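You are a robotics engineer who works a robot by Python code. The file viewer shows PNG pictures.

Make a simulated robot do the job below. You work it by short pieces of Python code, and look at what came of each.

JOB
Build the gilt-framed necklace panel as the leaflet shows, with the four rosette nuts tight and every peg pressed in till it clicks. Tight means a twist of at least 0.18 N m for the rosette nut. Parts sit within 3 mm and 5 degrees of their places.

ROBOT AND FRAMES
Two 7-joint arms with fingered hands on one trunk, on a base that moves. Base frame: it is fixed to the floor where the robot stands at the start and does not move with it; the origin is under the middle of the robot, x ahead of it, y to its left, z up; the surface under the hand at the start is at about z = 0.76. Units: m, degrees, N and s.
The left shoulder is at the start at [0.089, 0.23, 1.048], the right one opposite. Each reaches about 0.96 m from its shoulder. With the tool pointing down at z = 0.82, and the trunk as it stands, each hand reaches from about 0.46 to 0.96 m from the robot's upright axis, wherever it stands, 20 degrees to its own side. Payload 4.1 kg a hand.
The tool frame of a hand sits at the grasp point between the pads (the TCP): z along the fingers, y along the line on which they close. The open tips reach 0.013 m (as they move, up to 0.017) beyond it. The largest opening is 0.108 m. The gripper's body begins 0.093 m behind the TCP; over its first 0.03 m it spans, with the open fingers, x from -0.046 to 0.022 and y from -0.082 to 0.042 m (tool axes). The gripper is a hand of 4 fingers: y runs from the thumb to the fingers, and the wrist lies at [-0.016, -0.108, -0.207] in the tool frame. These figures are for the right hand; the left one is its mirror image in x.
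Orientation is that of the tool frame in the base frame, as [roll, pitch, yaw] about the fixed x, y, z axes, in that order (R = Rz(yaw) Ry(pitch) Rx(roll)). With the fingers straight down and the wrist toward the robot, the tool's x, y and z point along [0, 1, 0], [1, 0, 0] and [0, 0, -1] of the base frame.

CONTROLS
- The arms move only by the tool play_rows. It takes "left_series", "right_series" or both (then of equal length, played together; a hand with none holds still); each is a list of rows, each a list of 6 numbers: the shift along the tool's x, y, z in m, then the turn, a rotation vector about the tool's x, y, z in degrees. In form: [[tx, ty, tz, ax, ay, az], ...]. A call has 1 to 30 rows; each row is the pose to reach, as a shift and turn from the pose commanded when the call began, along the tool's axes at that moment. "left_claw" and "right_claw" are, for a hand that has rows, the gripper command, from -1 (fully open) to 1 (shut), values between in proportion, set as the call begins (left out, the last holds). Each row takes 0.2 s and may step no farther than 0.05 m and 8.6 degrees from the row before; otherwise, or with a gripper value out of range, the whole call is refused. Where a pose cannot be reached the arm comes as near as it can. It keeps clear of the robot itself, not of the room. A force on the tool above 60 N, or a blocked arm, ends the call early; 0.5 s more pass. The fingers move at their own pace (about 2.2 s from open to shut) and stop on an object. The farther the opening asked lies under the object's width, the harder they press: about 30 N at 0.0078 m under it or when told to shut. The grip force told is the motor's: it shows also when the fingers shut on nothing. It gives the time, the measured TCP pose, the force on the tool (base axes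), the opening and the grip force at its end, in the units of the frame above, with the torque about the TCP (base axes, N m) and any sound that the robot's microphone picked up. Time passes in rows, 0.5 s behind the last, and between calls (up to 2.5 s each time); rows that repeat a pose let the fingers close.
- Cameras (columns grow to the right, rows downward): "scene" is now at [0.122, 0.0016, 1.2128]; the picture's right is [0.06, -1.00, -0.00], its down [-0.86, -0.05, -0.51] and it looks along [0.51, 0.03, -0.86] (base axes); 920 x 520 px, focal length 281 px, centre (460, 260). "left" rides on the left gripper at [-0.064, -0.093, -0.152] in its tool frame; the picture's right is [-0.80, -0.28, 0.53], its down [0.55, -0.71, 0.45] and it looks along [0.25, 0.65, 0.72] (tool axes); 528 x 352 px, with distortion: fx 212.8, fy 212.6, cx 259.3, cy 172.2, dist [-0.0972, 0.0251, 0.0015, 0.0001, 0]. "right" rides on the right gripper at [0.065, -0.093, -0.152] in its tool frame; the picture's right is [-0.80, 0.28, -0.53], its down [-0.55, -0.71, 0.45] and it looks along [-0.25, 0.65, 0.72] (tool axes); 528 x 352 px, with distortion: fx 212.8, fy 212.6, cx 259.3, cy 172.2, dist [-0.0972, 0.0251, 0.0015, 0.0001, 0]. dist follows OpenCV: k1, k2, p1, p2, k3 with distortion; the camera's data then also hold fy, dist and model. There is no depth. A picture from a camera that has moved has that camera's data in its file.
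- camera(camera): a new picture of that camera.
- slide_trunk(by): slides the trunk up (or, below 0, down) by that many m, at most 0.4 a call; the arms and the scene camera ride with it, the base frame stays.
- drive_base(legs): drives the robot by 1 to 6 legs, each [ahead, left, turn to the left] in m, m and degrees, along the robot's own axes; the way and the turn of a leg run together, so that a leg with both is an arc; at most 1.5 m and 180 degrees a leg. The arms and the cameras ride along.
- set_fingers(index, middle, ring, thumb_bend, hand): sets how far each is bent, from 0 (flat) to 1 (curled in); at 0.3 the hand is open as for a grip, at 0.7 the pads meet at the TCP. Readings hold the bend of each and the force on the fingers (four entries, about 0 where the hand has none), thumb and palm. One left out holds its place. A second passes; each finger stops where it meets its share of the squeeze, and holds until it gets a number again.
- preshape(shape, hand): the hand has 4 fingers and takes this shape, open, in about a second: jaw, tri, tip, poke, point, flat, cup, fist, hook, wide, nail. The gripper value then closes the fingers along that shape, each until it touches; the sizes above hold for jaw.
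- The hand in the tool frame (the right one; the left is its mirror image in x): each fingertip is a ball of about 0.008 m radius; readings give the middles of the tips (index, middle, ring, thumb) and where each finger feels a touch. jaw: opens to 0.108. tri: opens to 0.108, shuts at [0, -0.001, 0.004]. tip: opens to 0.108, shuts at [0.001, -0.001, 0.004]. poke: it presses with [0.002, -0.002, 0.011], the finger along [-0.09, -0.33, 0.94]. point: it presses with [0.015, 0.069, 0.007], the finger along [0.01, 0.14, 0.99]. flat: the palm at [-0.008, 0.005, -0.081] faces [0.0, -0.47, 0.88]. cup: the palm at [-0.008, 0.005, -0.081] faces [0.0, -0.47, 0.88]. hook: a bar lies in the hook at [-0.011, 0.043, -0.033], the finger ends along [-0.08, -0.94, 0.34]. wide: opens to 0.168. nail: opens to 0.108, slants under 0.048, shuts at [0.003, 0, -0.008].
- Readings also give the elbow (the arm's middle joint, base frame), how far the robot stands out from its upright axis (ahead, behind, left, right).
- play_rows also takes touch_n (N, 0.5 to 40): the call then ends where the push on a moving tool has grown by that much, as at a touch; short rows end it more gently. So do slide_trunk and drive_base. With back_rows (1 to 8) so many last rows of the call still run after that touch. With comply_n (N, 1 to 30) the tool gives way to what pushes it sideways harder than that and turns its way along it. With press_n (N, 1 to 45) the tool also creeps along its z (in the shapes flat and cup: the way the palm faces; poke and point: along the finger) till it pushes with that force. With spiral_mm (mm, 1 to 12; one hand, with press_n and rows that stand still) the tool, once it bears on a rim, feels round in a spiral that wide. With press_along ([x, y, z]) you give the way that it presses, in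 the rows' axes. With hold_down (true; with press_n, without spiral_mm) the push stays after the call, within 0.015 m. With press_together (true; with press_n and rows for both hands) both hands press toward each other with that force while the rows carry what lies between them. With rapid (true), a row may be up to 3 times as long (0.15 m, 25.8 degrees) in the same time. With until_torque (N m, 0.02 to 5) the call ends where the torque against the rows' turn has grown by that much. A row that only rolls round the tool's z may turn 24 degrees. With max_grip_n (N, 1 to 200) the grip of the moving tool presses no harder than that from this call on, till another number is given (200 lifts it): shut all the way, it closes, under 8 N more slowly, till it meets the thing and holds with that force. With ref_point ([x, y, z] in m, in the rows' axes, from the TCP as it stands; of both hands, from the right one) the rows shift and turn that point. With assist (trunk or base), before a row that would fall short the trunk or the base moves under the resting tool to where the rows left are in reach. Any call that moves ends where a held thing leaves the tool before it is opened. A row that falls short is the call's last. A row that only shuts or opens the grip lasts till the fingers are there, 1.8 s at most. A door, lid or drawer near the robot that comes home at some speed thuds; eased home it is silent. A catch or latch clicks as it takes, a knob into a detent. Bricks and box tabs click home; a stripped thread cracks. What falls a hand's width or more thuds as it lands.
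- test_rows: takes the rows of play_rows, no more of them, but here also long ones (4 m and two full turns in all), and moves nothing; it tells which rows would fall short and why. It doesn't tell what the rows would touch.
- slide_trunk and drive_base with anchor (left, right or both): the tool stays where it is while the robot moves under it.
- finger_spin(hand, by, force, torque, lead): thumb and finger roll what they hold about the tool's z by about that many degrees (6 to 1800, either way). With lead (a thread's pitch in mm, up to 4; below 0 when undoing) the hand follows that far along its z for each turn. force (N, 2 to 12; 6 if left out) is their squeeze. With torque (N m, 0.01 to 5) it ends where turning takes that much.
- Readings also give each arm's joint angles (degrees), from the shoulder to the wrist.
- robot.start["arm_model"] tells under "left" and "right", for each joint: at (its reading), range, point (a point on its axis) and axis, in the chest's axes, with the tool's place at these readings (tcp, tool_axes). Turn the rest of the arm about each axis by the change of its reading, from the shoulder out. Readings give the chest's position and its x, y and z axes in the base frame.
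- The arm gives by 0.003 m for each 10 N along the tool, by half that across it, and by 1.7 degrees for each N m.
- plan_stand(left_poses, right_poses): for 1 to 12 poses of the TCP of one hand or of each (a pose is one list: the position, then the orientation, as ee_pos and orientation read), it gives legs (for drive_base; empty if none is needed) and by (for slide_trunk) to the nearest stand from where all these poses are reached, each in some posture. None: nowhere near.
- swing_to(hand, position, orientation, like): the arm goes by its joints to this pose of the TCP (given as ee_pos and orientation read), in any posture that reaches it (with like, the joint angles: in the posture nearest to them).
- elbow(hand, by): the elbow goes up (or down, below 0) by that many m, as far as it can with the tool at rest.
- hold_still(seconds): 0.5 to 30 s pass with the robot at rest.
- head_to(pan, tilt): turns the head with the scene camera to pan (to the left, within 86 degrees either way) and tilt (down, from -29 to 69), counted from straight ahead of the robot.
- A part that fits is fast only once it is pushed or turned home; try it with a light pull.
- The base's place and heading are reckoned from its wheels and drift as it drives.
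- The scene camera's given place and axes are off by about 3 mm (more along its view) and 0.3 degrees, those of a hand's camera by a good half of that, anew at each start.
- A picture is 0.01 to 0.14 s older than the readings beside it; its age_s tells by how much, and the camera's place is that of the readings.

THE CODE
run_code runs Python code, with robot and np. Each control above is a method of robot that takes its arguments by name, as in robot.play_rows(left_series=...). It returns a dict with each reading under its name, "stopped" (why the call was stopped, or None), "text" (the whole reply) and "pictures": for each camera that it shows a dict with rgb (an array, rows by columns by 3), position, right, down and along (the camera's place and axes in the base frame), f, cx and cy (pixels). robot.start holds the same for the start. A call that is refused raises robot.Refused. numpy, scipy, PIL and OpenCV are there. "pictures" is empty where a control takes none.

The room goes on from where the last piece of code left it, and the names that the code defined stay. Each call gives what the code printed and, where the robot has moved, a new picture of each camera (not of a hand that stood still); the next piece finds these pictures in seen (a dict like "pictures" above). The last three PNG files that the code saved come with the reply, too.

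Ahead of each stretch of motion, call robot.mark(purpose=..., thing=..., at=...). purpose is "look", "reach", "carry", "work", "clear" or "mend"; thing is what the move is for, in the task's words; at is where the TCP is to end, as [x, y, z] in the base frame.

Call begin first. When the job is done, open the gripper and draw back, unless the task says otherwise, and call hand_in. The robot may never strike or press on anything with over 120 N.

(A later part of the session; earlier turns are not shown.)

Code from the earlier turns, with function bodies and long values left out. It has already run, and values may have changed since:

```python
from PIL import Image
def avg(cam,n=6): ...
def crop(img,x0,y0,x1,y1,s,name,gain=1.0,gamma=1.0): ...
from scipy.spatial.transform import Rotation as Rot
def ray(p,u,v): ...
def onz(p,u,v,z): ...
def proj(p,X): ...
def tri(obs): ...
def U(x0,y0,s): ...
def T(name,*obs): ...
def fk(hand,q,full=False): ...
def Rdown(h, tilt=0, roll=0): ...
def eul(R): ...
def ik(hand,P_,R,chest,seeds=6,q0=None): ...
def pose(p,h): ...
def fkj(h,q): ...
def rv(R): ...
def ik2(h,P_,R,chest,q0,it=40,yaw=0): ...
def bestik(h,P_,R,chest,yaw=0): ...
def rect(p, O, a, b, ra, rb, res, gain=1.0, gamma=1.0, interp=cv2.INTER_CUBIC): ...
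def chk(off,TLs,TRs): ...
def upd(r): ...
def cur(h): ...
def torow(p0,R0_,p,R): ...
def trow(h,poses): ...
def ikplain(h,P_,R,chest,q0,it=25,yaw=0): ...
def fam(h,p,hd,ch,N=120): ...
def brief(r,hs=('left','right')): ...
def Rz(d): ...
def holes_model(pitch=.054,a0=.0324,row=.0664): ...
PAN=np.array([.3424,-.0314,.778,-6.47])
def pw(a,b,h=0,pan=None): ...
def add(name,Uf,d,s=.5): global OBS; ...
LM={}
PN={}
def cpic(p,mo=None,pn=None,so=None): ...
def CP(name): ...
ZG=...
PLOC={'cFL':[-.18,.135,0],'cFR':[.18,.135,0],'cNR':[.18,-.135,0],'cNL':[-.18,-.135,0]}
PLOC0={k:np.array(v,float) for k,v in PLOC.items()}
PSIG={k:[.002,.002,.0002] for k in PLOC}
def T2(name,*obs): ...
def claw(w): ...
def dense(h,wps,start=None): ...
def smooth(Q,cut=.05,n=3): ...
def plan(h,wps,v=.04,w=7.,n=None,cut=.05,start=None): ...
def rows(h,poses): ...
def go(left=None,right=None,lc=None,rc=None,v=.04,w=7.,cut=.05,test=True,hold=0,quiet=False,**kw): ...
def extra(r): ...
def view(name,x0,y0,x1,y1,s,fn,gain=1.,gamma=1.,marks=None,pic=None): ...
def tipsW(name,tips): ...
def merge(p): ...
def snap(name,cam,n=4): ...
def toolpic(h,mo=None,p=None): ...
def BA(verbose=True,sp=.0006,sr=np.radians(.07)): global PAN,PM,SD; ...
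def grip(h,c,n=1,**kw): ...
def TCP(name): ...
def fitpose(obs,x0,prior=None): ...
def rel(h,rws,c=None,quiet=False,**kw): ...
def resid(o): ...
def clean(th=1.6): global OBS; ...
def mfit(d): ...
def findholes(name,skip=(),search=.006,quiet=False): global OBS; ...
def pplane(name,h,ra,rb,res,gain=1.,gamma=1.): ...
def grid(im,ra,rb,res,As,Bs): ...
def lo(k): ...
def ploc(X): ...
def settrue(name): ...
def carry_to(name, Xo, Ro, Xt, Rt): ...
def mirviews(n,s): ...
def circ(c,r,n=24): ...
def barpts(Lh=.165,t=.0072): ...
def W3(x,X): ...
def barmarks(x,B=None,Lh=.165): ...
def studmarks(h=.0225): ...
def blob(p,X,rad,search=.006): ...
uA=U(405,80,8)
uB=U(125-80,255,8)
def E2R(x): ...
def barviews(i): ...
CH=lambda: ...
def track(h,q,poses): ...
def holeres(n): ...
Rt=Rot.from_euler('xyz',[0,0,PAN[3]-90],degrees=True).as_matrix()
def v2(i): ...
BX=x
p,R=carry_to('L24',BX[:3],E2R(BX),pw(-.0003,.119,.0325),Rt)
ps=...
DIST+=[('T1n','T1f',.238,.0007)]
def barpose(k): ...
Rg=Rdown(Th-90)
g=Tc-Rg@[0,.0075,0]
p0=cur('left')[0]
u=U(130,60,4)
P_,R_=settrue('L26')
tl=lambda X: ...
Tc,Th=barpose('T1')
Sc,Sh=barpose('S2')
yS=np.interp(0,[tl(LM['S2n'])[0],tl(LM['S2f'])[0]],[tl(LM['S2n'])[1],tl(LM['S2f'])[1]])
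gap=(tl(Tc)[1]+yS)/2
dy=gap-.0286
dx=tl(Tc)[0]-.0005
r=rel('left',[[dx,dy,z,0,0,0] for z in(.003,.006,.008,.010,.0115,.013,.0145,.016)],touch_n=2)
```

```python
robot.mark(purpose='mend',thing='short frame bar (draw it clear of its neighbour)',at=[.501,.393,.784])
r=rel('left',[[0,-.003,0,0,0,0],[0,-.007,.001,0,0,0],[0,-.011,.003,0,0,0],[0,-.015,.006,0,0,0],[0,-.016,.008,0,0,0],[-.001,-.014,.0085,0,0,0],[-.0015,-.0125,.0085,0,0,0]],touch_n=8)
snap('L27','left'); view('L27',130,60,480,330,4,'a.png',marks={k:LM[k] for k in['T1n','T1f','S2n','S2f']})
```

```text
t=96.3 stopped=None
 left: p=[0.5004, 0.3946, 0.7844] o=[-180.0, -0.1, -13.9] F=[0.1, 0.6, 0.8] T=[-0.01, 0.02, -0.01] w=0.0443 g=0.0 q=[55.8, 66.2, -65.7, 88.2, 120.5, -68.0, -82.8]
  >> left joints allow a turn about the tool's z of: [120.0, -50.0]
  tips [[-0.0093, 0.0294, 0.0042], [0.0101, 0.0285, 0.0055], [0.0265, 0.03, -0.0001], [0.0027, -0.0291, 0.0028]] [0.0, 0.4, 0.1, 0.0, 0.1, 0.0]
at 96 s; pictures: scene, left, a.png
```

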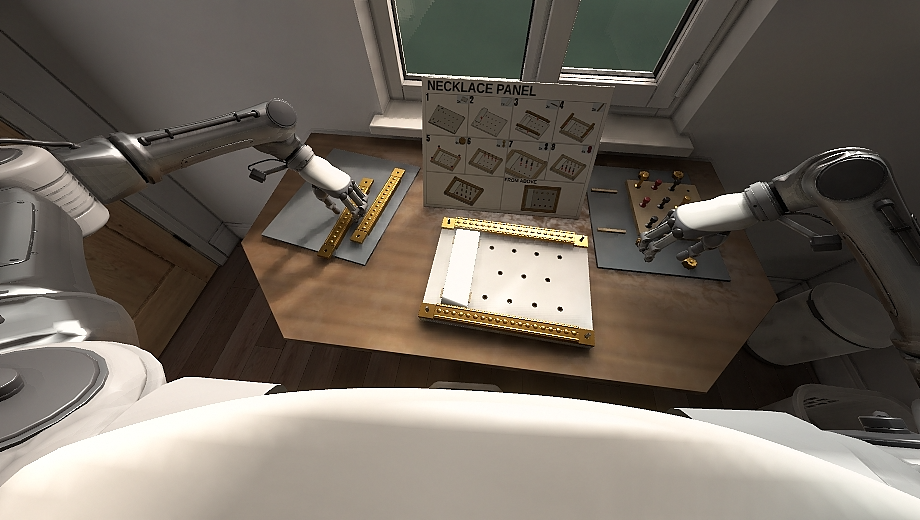

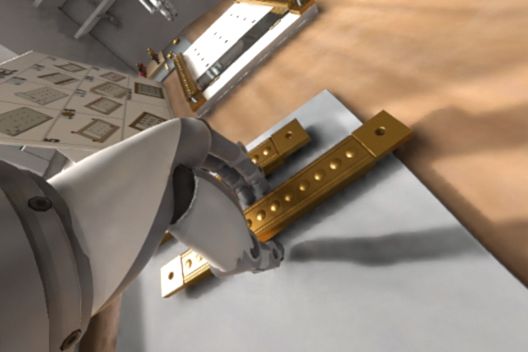

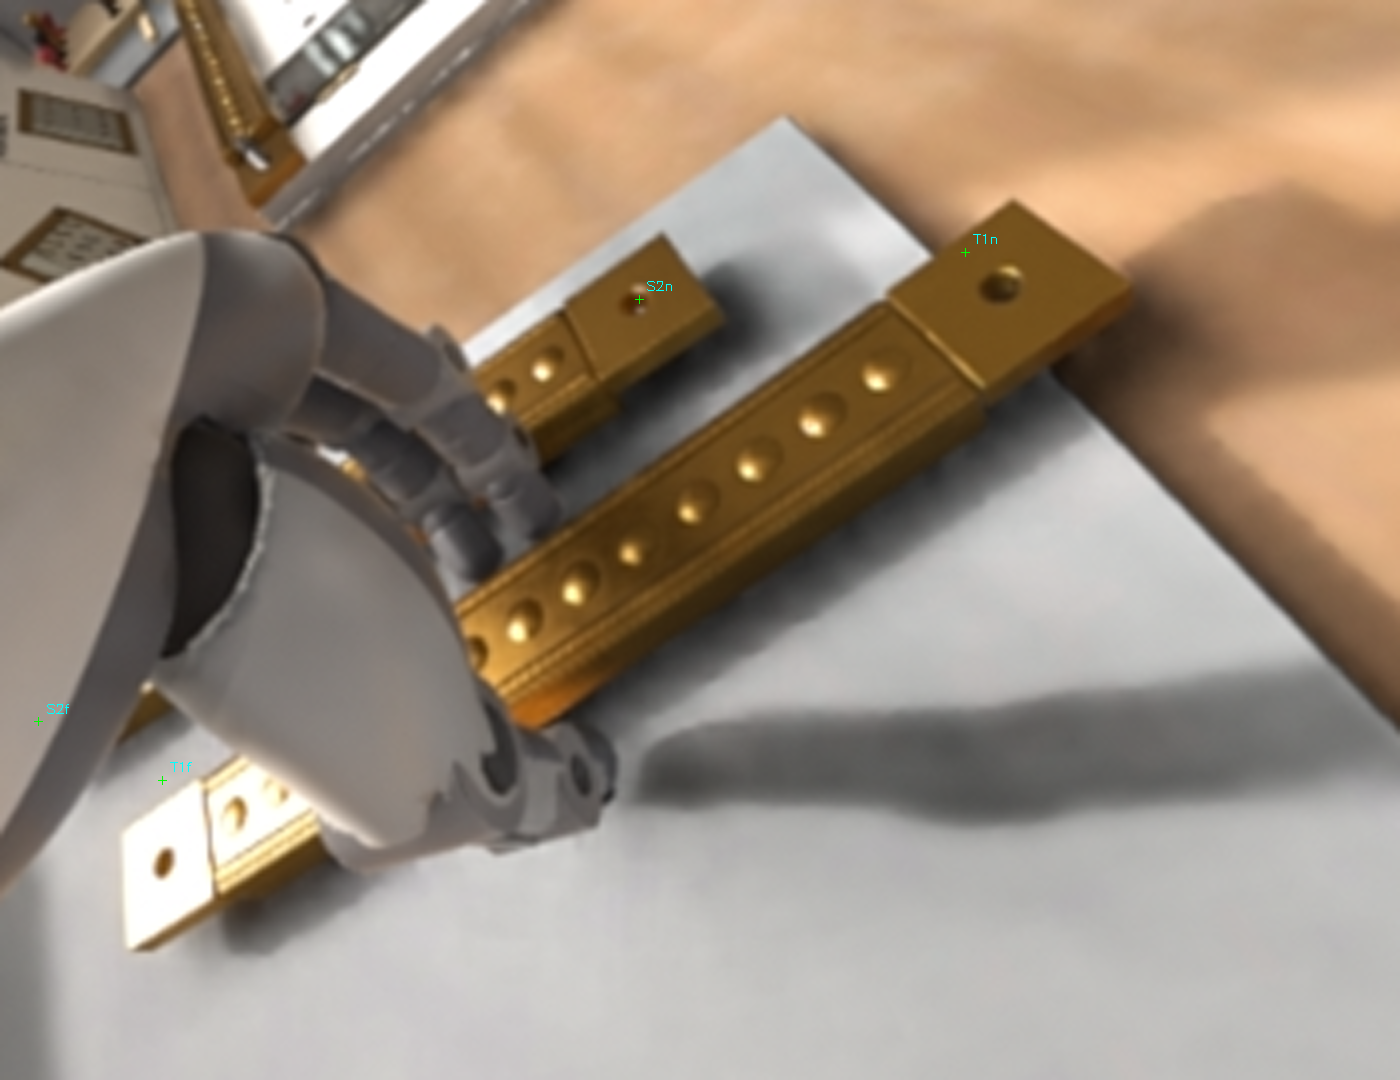

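```python
l=CP('L27'); P_,R_=settrue('L27'); a=R_.T@(onz(l,*u(1001,285),Tc[2])-P_); b=R_.T@(onz(l,*u(163,862),Tc[2])-P_); c=(a+b)/2; ang=np.degrees(np.arctan2(b[1]-a[1],b[0]-a[0])); print(a,b,c,ang)
r=rel('left',[[0,0,0,0,0,ang*f] for f in(.5,1,1,1)],c=1.0,max_grip_n=26)
hd=PAN[3]-90; Rn=Rdown(hd); tg=pw(.164,0,0)-Rn@[c[0],0,0]
robot.mark(purpose='carry',thing='short frame bar (right side)',at=[tg[0],tg[1],.795])
p0=cur('left')[0]
r=go(left=[([p0[0],p0[1],.835],Th-90+ang*0),([.37,.27,.845],-100),([.34,.0,.84],hd),([tg[0],tg[1],.832],hd),([tg[0],tg[1],.8175],hd)],v=.04,w=6,cut=.035)
if r:
    print(r['left_fingertips'],r['left_finger forces'])
    snap('L28','left'); snap('R28','right'); snap('S28','scene'); [findholes(n) for n in('L28','R28','S28')]; [holeres(n) for n in('L28','R28','S28')]
    def v3(i):
        a=view('L'+i,345,95,425,180,8,None,1.,marks=None); b=view('L'+i,140,240,220,325,8,None,1.,marks=None)
        Image.fromarray(np.hstack([a,b])).save('a.png')
        view('R'+i,130,50,330,200,7,'b.png'); view('S'+i,550,210,630,360,8,'c.png')
    v3('28')
```

```text
[-0.118   0.0086 -0.0013] [ 0.1204 -0.0031 -0.0009] [ 0.0012  0.0028 -0.0011] -2.8228518373422595
t=97.6 stopped=None
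 left: p=[0.5004, 0.3944, 0.7849] o=[180.0, 0.0, -11.0] F=[-0.5, 0.9, 0.0] T=[0.0, -0.01, -0.02] w=0.0285 g=26.1 q=[55.5, 66.9, -65.7, 89.2, 120.2, -66.1, -80.2]
  >> left joints allow a turn about the tool's z of: [130.0, -40.0]
  tips [[-0.0091, 0.0207, 0.0057], [0.0101, 0.0208, 0.004], [0.0278, 0.0202, 0.0006], [0.0015, -0.0243, 0.0036]] [2.1, 0.9, 0.8, 0.0, 3.8, 0.0]
t=102.6 stopped=None
 left: p=[0.3201, -0.1888, 0.814] o=[-179.9, -0.2, -7.0] F=[-0.4, 0.2, -0.3] T=[0.02, -0.03, 0.02] w=0.0258 g=26.4 q=[70.0, 10.8, -80.5, 105.9, 59.9, -53.6, 13.0]
  >> left joints allow a turn about the tool's z of: [120.0, -100.0]
[[-0.0084, 0.0216, 0.004], [0.01, 0.0202, 0.0042], [0.0281, 0.0191, 0.0004], [0.0009, -0.0225, 0.0028]] [13.3, 7.2, 3.6, 0.1, 24.1, 0.1]
L28 ['n3', 'h4', 'n4', 'm3']
R28 ['n1', 'n2', 'n3']
S28 ['h1', 'n1', 'h2', 'n2', 'n3', 'n4', 'm1', 'm2', 'm3']
L28 4 [-1.12  1.19]
R28 3 [ 0.11 -0.19]
S28 9 [-0.03  0.  ]
at 103 s; pictures: scene, left, a.png, b.png, c.png
```

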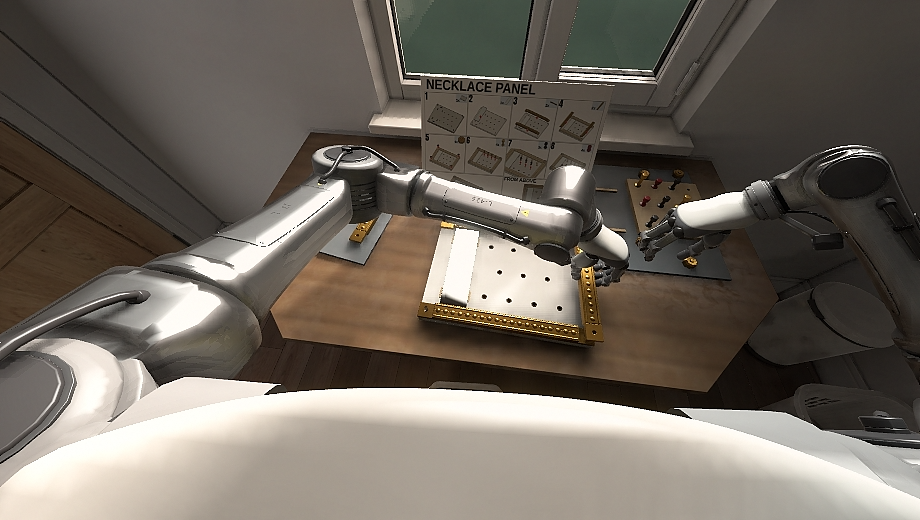

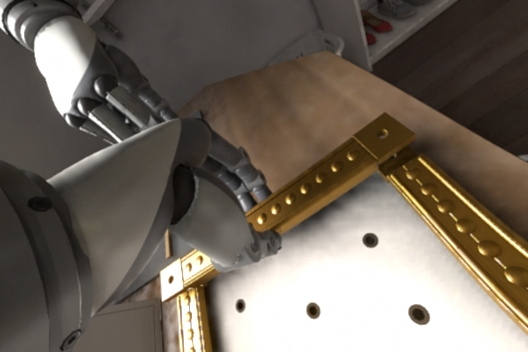

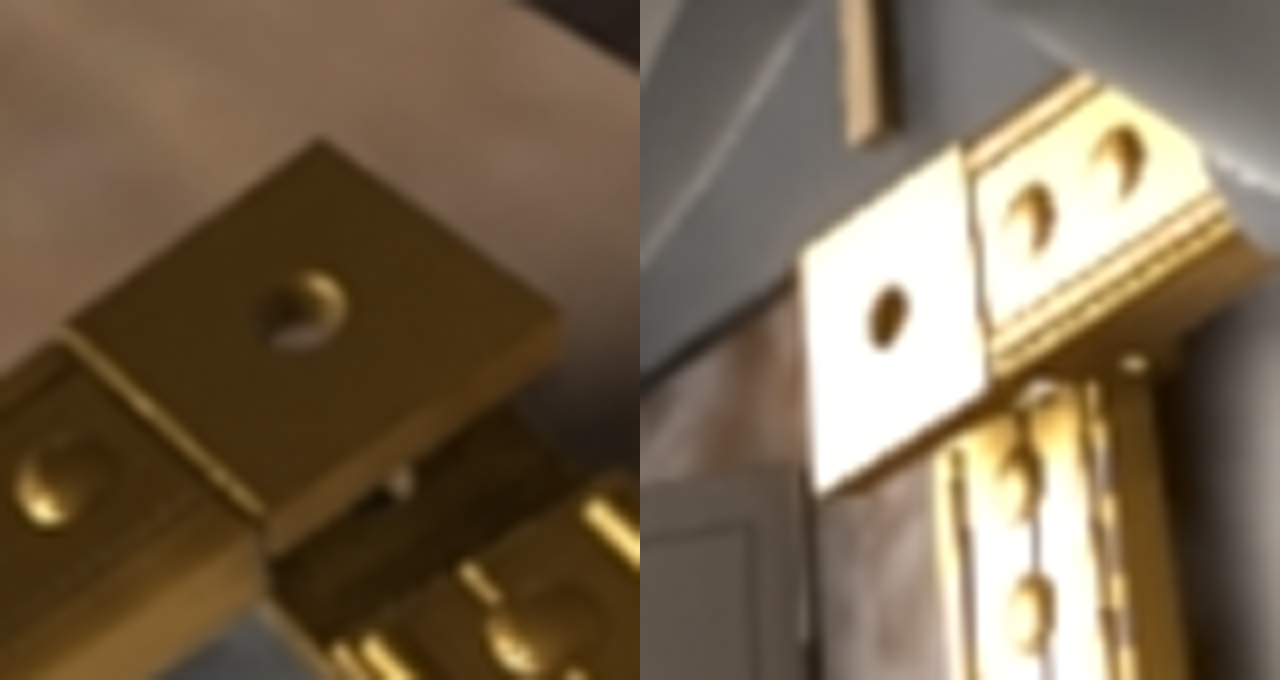

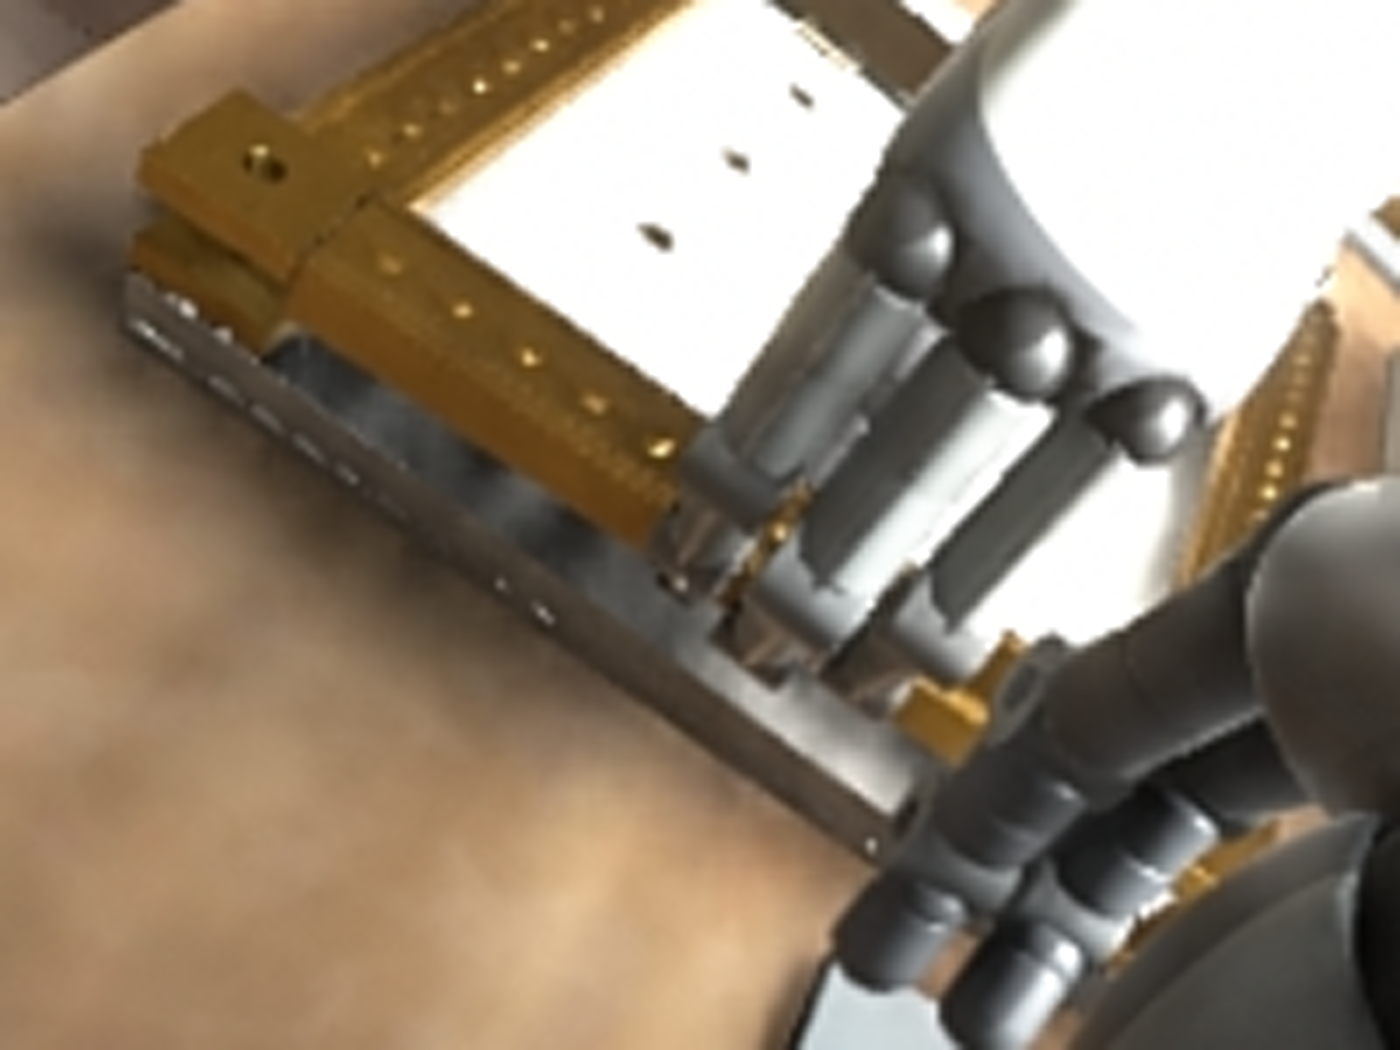

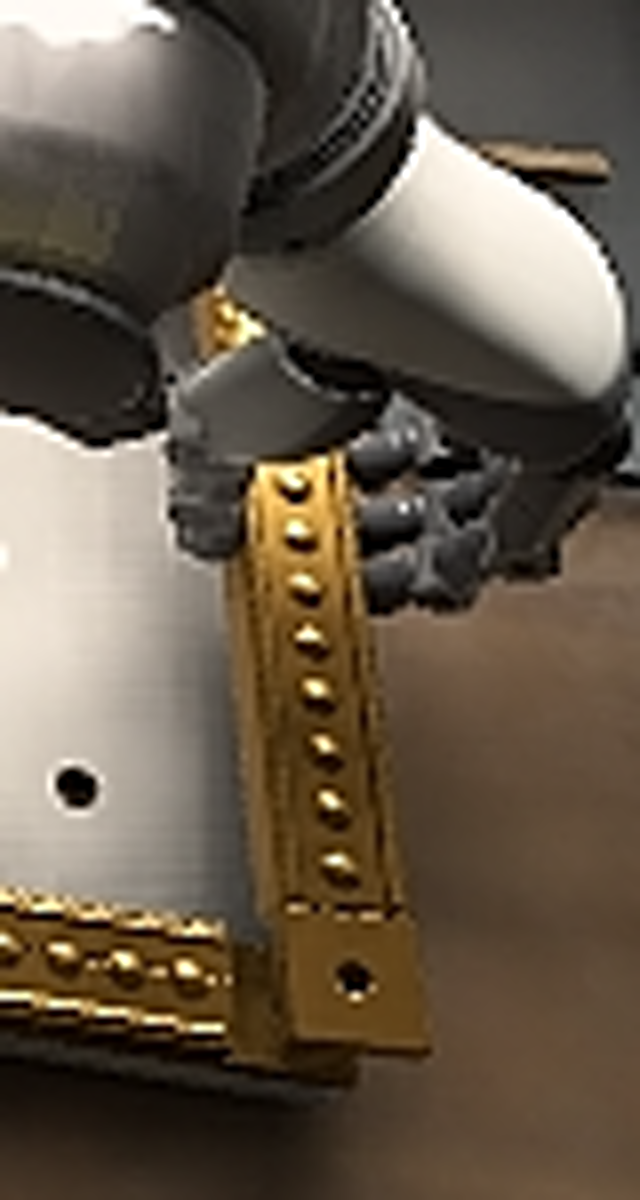

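```python
uA3=U(345,95,8); uB3=U(140-80,240,8); uR3=U(130,50,7); uS3=U(550,210,8)
BA(False); clean()
BS=barpts(.119); BS['fo2']=(.103,-.016,0); BS['fi2']=(.103,.016,0)
l,rr,s=CP('L28'),CP('R28'),CP('S28'); P_,R_=TCP('L28')
ob=[(l,BS['hf'],uA3(300,310),.3),(l,BS['fi'],uA3(320,136),.25),(l,BS['fo'],uA3(566,318),.3),(l,BS['no'],uB3(819,497),.4),(l,BS['ni'],uB3(802,256),.4),(l,BS['hn'],uB3(888,317),.3),
    (rr,BS['hf'],uR3(264,162),.35),(rr,BS['fo'],uR3(238,88),.4),(rr,BS['fi'],uR3(139,156),.4),(s,BS['hf'],uS3(353,977),.3)]
x,sd,e=fitpose(ob,np.r_[P_,0,0,PAN[3]-180]); print(x,sd,e.round(1))
for k in('hf','hn'): print(k,ploc(W3(x,BS[k]))*1000)
BX=x; print('in tool',[R_.T@(W3(x,BS[k])-P_) for k in('hf','hn')]); print(PN['L28'],P_)
```

```text
[   0.3235   -0.1874    0.8145    1.0962    0.3902 -183.7244] [0.0001 0.0001 0.0002 0.6588 0.0921 0.0661] [-1.   3.4 -0.  -0.9  0.8 -1.8 -0.5  0.3 -0.1 -0.9  0.3  0.3 -0.1  2.3 -0.5 -0.4 -0.1 -1.9 -0.2  0.4]
hf [ 168.7423 -118.8474   33.0985]
hn [156.2247 118.8177  34.7194]
in tool [array([-0.1173,  0.0057, -0.0001]), array([ 0.1203, -0.0076, -0.0009])]
[ 0.001   0.0001 -0.0002 -0.     -0.0001 -0.0001] [ 0.3219 -0.1882  0.814 ]
at 103 s; pictures: none, as the robot has not moved
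```

```python
RtS=Rot.from_euler('xyz',[0.3,0,PAN[3]-180],degrees=True).as_matrix()
p,R=carry_to('L28',BX[:3],E2R(BX),pw(.164,0,.0335),RtS); print(p,eul(R))
r=go(left=[(p,R)],v=.003,w=1.2,hold=1)
snap('L29','left'); snap('R29','right'); snap('S29','scene'); [findholes(n) for n in('L29','R29','S29')]
v3('29')
```

```text
[ 0.3217 -0.1896  0.8136] [-179.10796043246276, 0.23740628978084113, -9.931874654458333]
t=104.5 stopped=None
 left: p=[0.3212, -0.1908, 0.815] o=[-179.3, 0.6, -9.5] F=[-0.7, -0.1, -0.6] T=[0.0, -0.01, -0.01] w=0.0251 g=25.8 q=[71.1, 10.4, -80.4, 104.6, 64.0, -53.2, 9.2]
  >> left joints allow a turn about the tool's z of: [110.0, -100.0]
L29 ['n3', 'h4', 'n4', 'm3']
R29 ['n1', 'n2', 'n3']
S29 ['h1', 'n1', 'h2', 'n2', 'h3', 'n3', 'n4', 'm1', 'm2', 'm3']
at 105 s; pictures: scene, a.png, b.png, c.png
```

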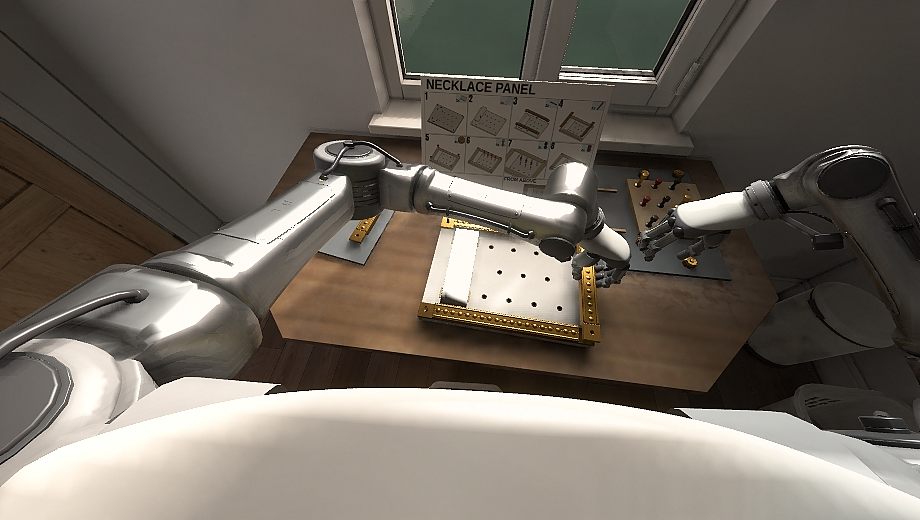

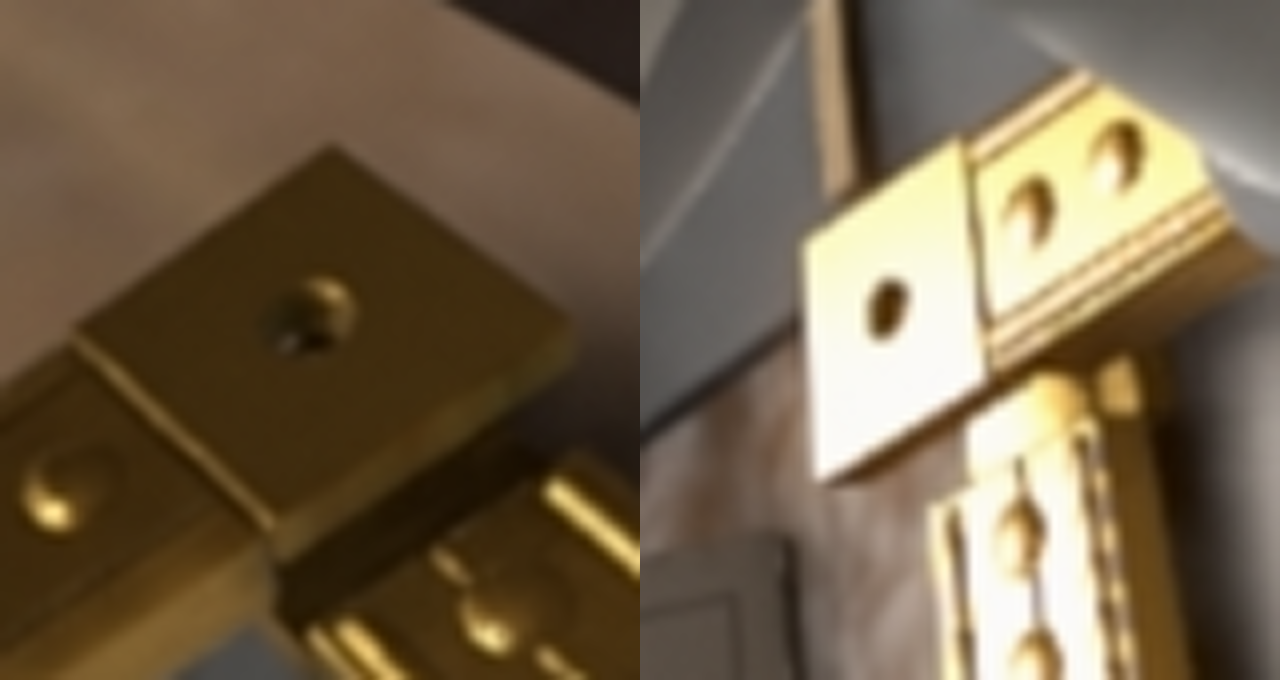

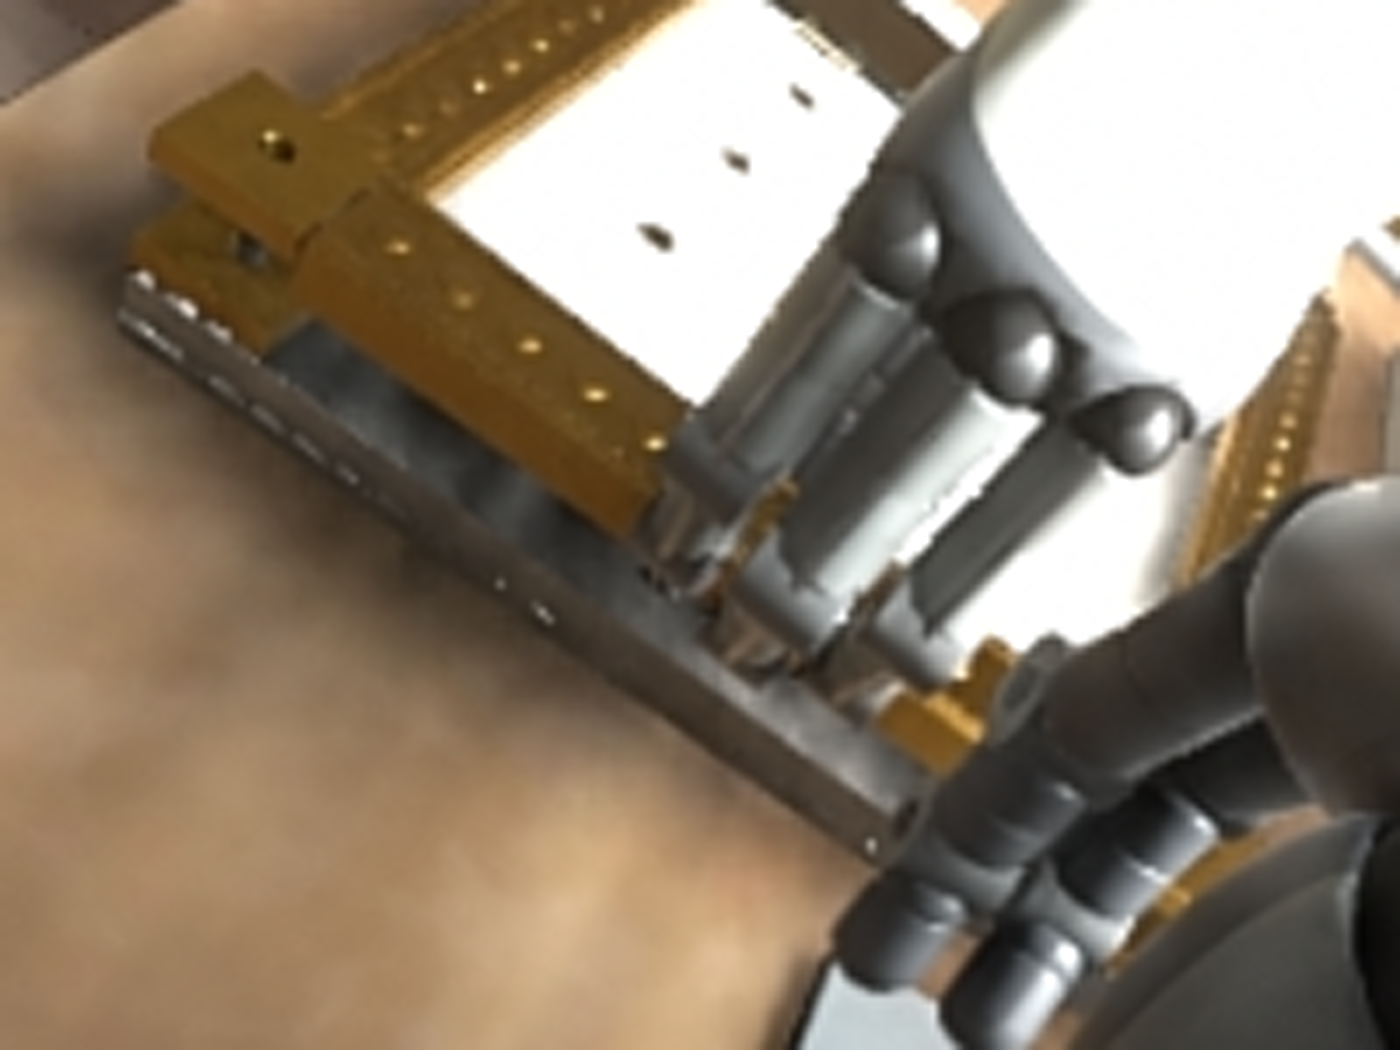

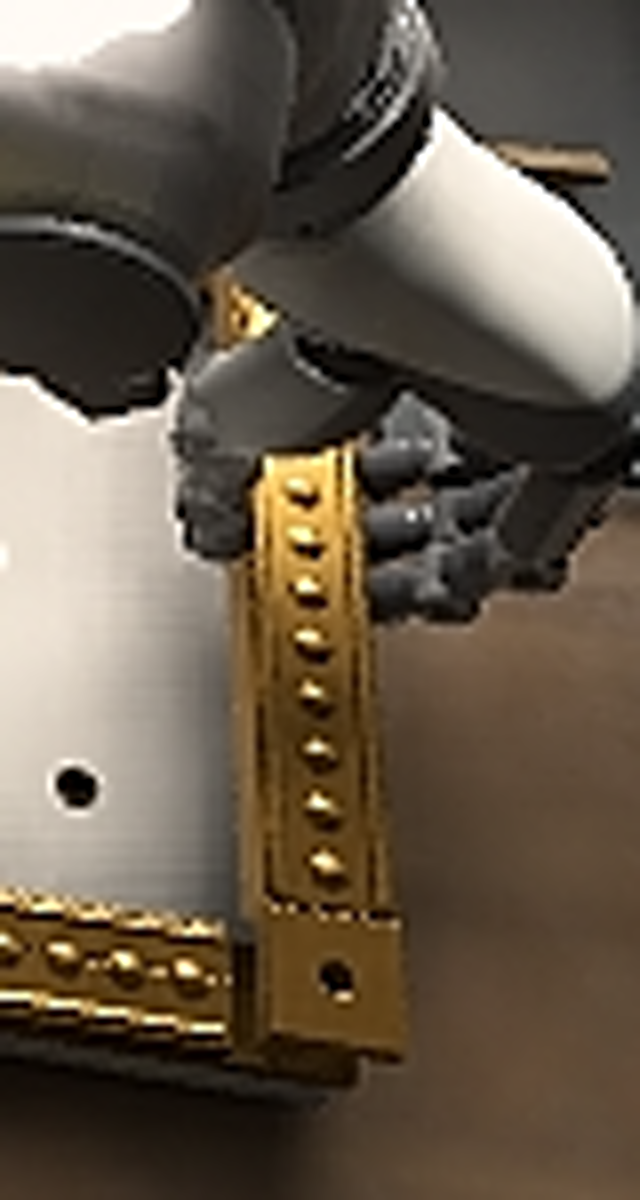

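```python
BA(False); clean()
l,rr,s=CP('L29'),CP('R29'),CP('S29'); P_,R_=TCP('L29')
ob=[(l,BS['hf'],uA3(310,316),.35),(l,BS['fi'],uA3(331,143),.25),(l,BS['fo'],uA3(577,325),.4),(l,BS['no'],uB3(819,484),.4),(l,BS['ni'],uB3(805,244),.4),(l,BS['hn'],uB3(888,308),.3),
    (rr,BS['hf'],uR3(277,146),.35),(rr,BS['fo'],uR3(254,69),.4),(rr,BS['fi'],uR3(152,135),.4),(s,BS['hf'],uS3(337,979),.3)]
x,sd,e=fitpose(ob,BX); print(x,sd,e.round(1))
for k in('hf','hn'): print(k,ploc(W3(x,BS[k]))*1000)
BX=x; print('in tool',[R_.T@(W3(x,BS[k])-P_) for k in('hf','hn')]); print(PN['L29'],P_)
```

```text
[   0.3224   -0.1891    0.8144   -0.5824   -0.2766 -186.7492] [0.0001 0.0001 0.0002 0.7072 0.094  0.0667] [-1.2  3.   0.1 -0.7  0.3 -1.4 -1.1  0.7  0.1 -0.5  0.7 -0.2 -1.1  1.5  0.  -0.2 -0.9 -2.3 -0.8 -0.4]
hf [ 164.0983 -120.0183   34.3443]
hn [164.189  117.9789  33.1954]
in tool [array([-0.1177,  0.0048,  0.0003]), array([ 0.12  , -0.0064, -0.0008])]
[-0.0007  0.0004 -0.0005 -0.      0.0001 -0.0004] [ 0.3211 -0.1897  0.8142]
at 105 s; pictures: none, as the robot has not moved
```

```python
RtS=Rot.from_euler('xyz',[-.2,0,PAN[3]-180],degrees=True).as_matrix()
p,R=carry_to('L29',BX[:3],E2R(BX),pw(.164,0,.033),RtS)
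ps=[(p,R),(p,R)]+[(p-[0,0,z],R) for z in(.0015,.003,.0045,.006,.008,.011,.013,.015,.0165,.018,.0195,.021,.0225,.024)]
r=rel('left',rows('left',ps),touch_n=4)
snap('L30','left'); snap('R30','right'); snap('S30','scene'); [findholes(n) for n in('L30','R30','S30')]
v3('30')
```

```text
t=107.3 stopped=stopped in row 12 (left hand): the force on the tool changed by as much as was asked; the commanded pose now lies on the row's line, as far along as the tool got
 left: p=[0.321, -0.189, 0.7994] o=[-179.2, 0.1, -9.5] F=[0.3, -0.4, 0.1] T=[-0.05, -0.05, 0.01] w=0.0251 g=25.9 q=[70.0, 10.1, -81.5, 103.8, 62.4, -52.5, 8.8]
  >> left joints allow a turn about the tool's z of: [110.0, -100.0]
  >> stopped in row 12 (left hand): the force on the tool changed by as much as was asked; the commanded pose now lies on the row's line, as far along as the tool got
  tips [[-0.0082, 0.0205, 0.0038], [0.01, 0.0202, 0.0042], [0.0281, 0.0191, 0.0004], [0.0009, -0.0225, 0.0028]] [12.7, 7.6, 3.8, 0.0, 23.9, 0.0]
L30 ['n3', 'h4', 'n4', 'm3']
R30 ['n1', 'n2', 'n3', 'n4']
S30 ['h1', 'n1', 'h2', 'n2', 'n3', 'n4', 'm1', 'm2', 'm3']
at 107 s; pictures: scene, left, a.png, b.png, c.png
```

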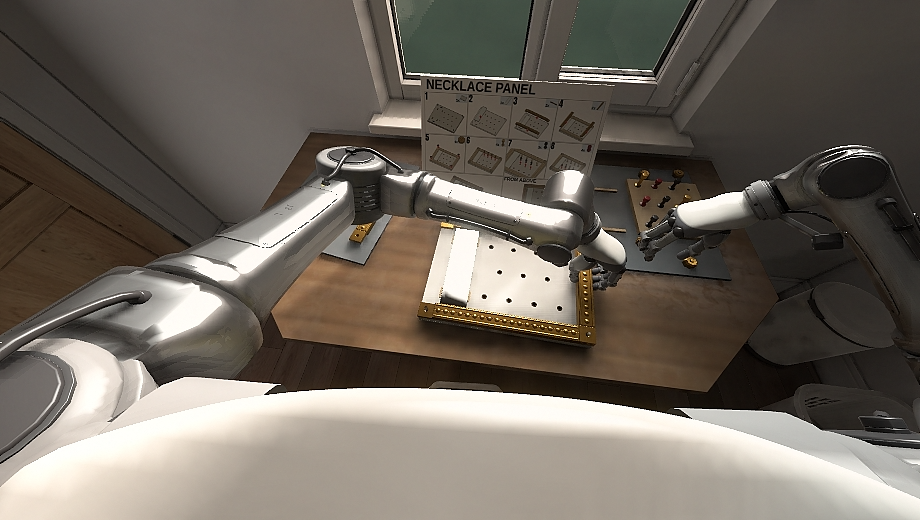

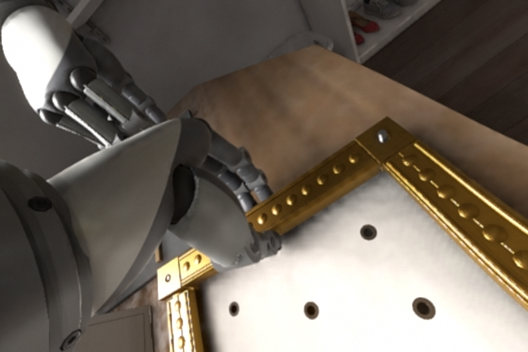

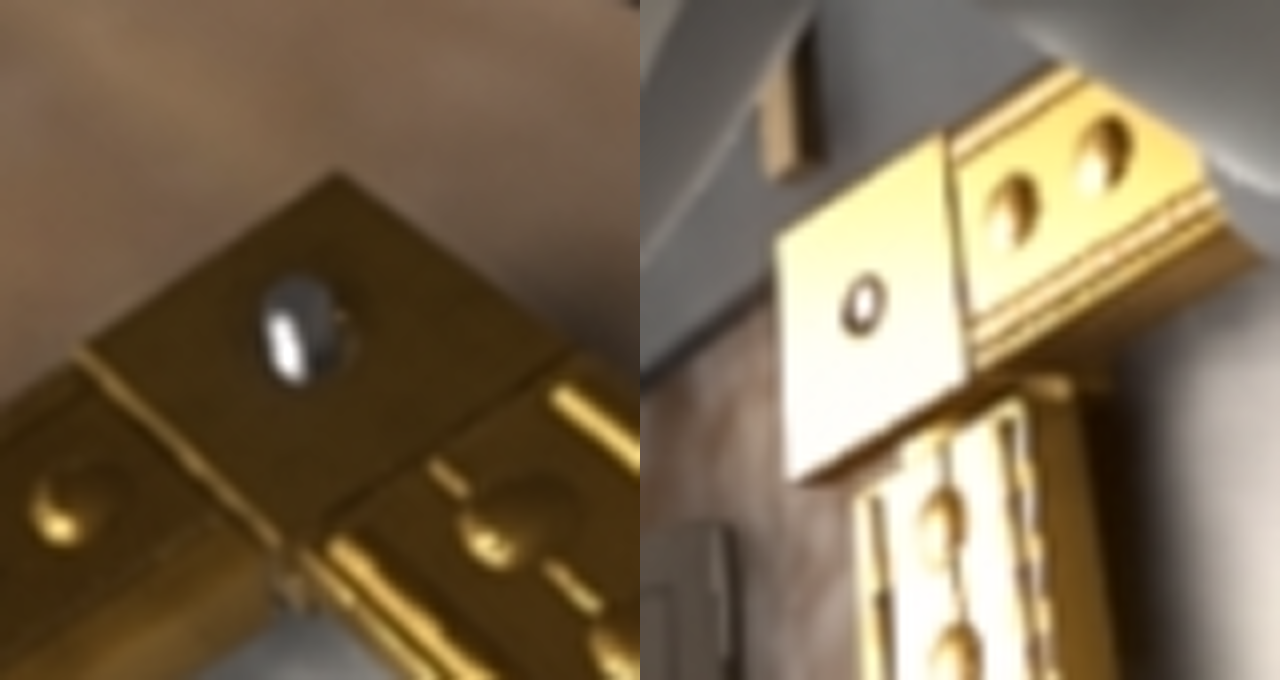

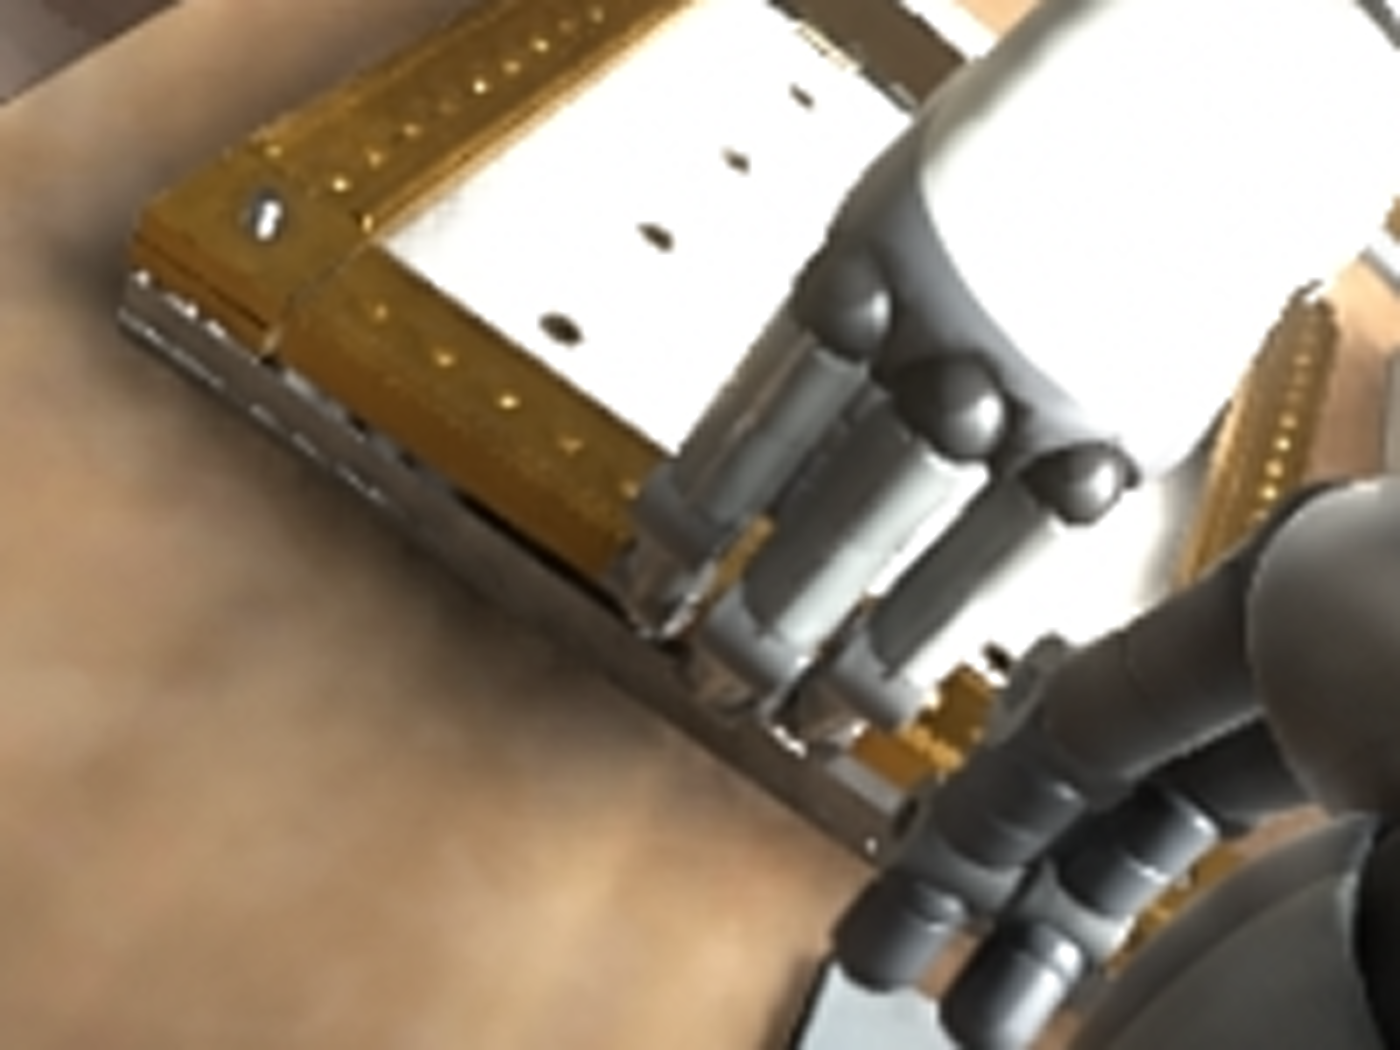

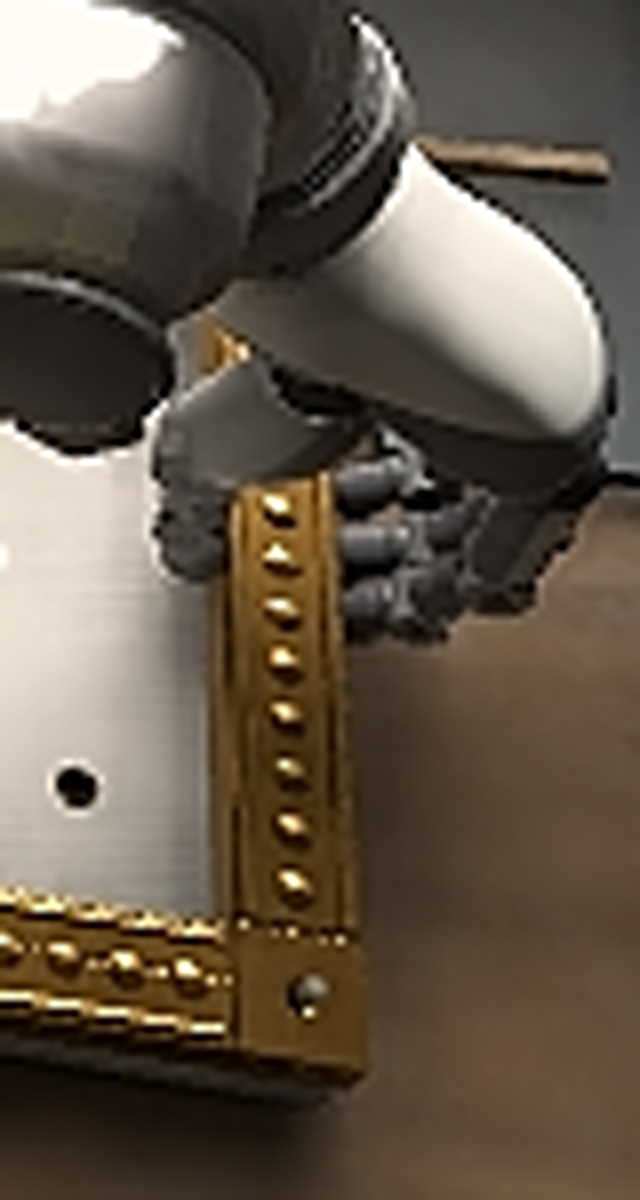

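```python
BA(False); clean()
l,rr,s=CP('L30'),CP('R30'),CP('S30'); P_,R_=TCP('L30')
ob=[(l,BS['fi'],uA3(337,168),.25),(l,BS['fo'],uA3(575,348),.4),(l,BS['no'],uB3(791,484),.4),(l,BS['ni'],uB3(777,238),.4),(l,BS['hn'],uB3(864,305),.3),(l,BS['fi2'],uA3(84,343),.5),
    (rr,BS['fi'],uR3(140,215),.5)]
x,sd,e=fitpose(ob,BX,np.array([.003,.003,.01,1,5,1])); print(x,sd,e.round(1))
for k in('hf','hn'): print(k,ploc(W3(x,BS[k]))*1000)
view('L30',150,245,220,325,14,'a.png',.8,1.3,marks={'s':circ(pw(.164,.119,.023),.003),'lap':[pw(.148,.135,.0072),pw(.148,.103,.0072),pw(.18,.103,.0072)]})
view('L30',355,110,425,190,14,'b.png',2.,marks={'s':circ(pw(.164,-.119,.023),.003),'s2':circ(pw(.164,-.119,.0145),.003)})
```

```text
[   0.3229   -0.1882    0.8001   -0.0632    2.2512 -186.6611] [0.0003 0.0002 0.0002 0.6315 0.1774 0.1113] [-0.3  0.2  1.   0.1 -1.   0.5  0.  -0.1  0.9 -0.4 -1.6  0.5 -1.3 -0.9  0.2  0.3 -1.4  0.5  0.5  0.1]
hf [ 163.431  -119.5075   14.8025]
hn [163.1525 118.3086  24.1512]
at 107 s; pictures: a.png, b.png
```

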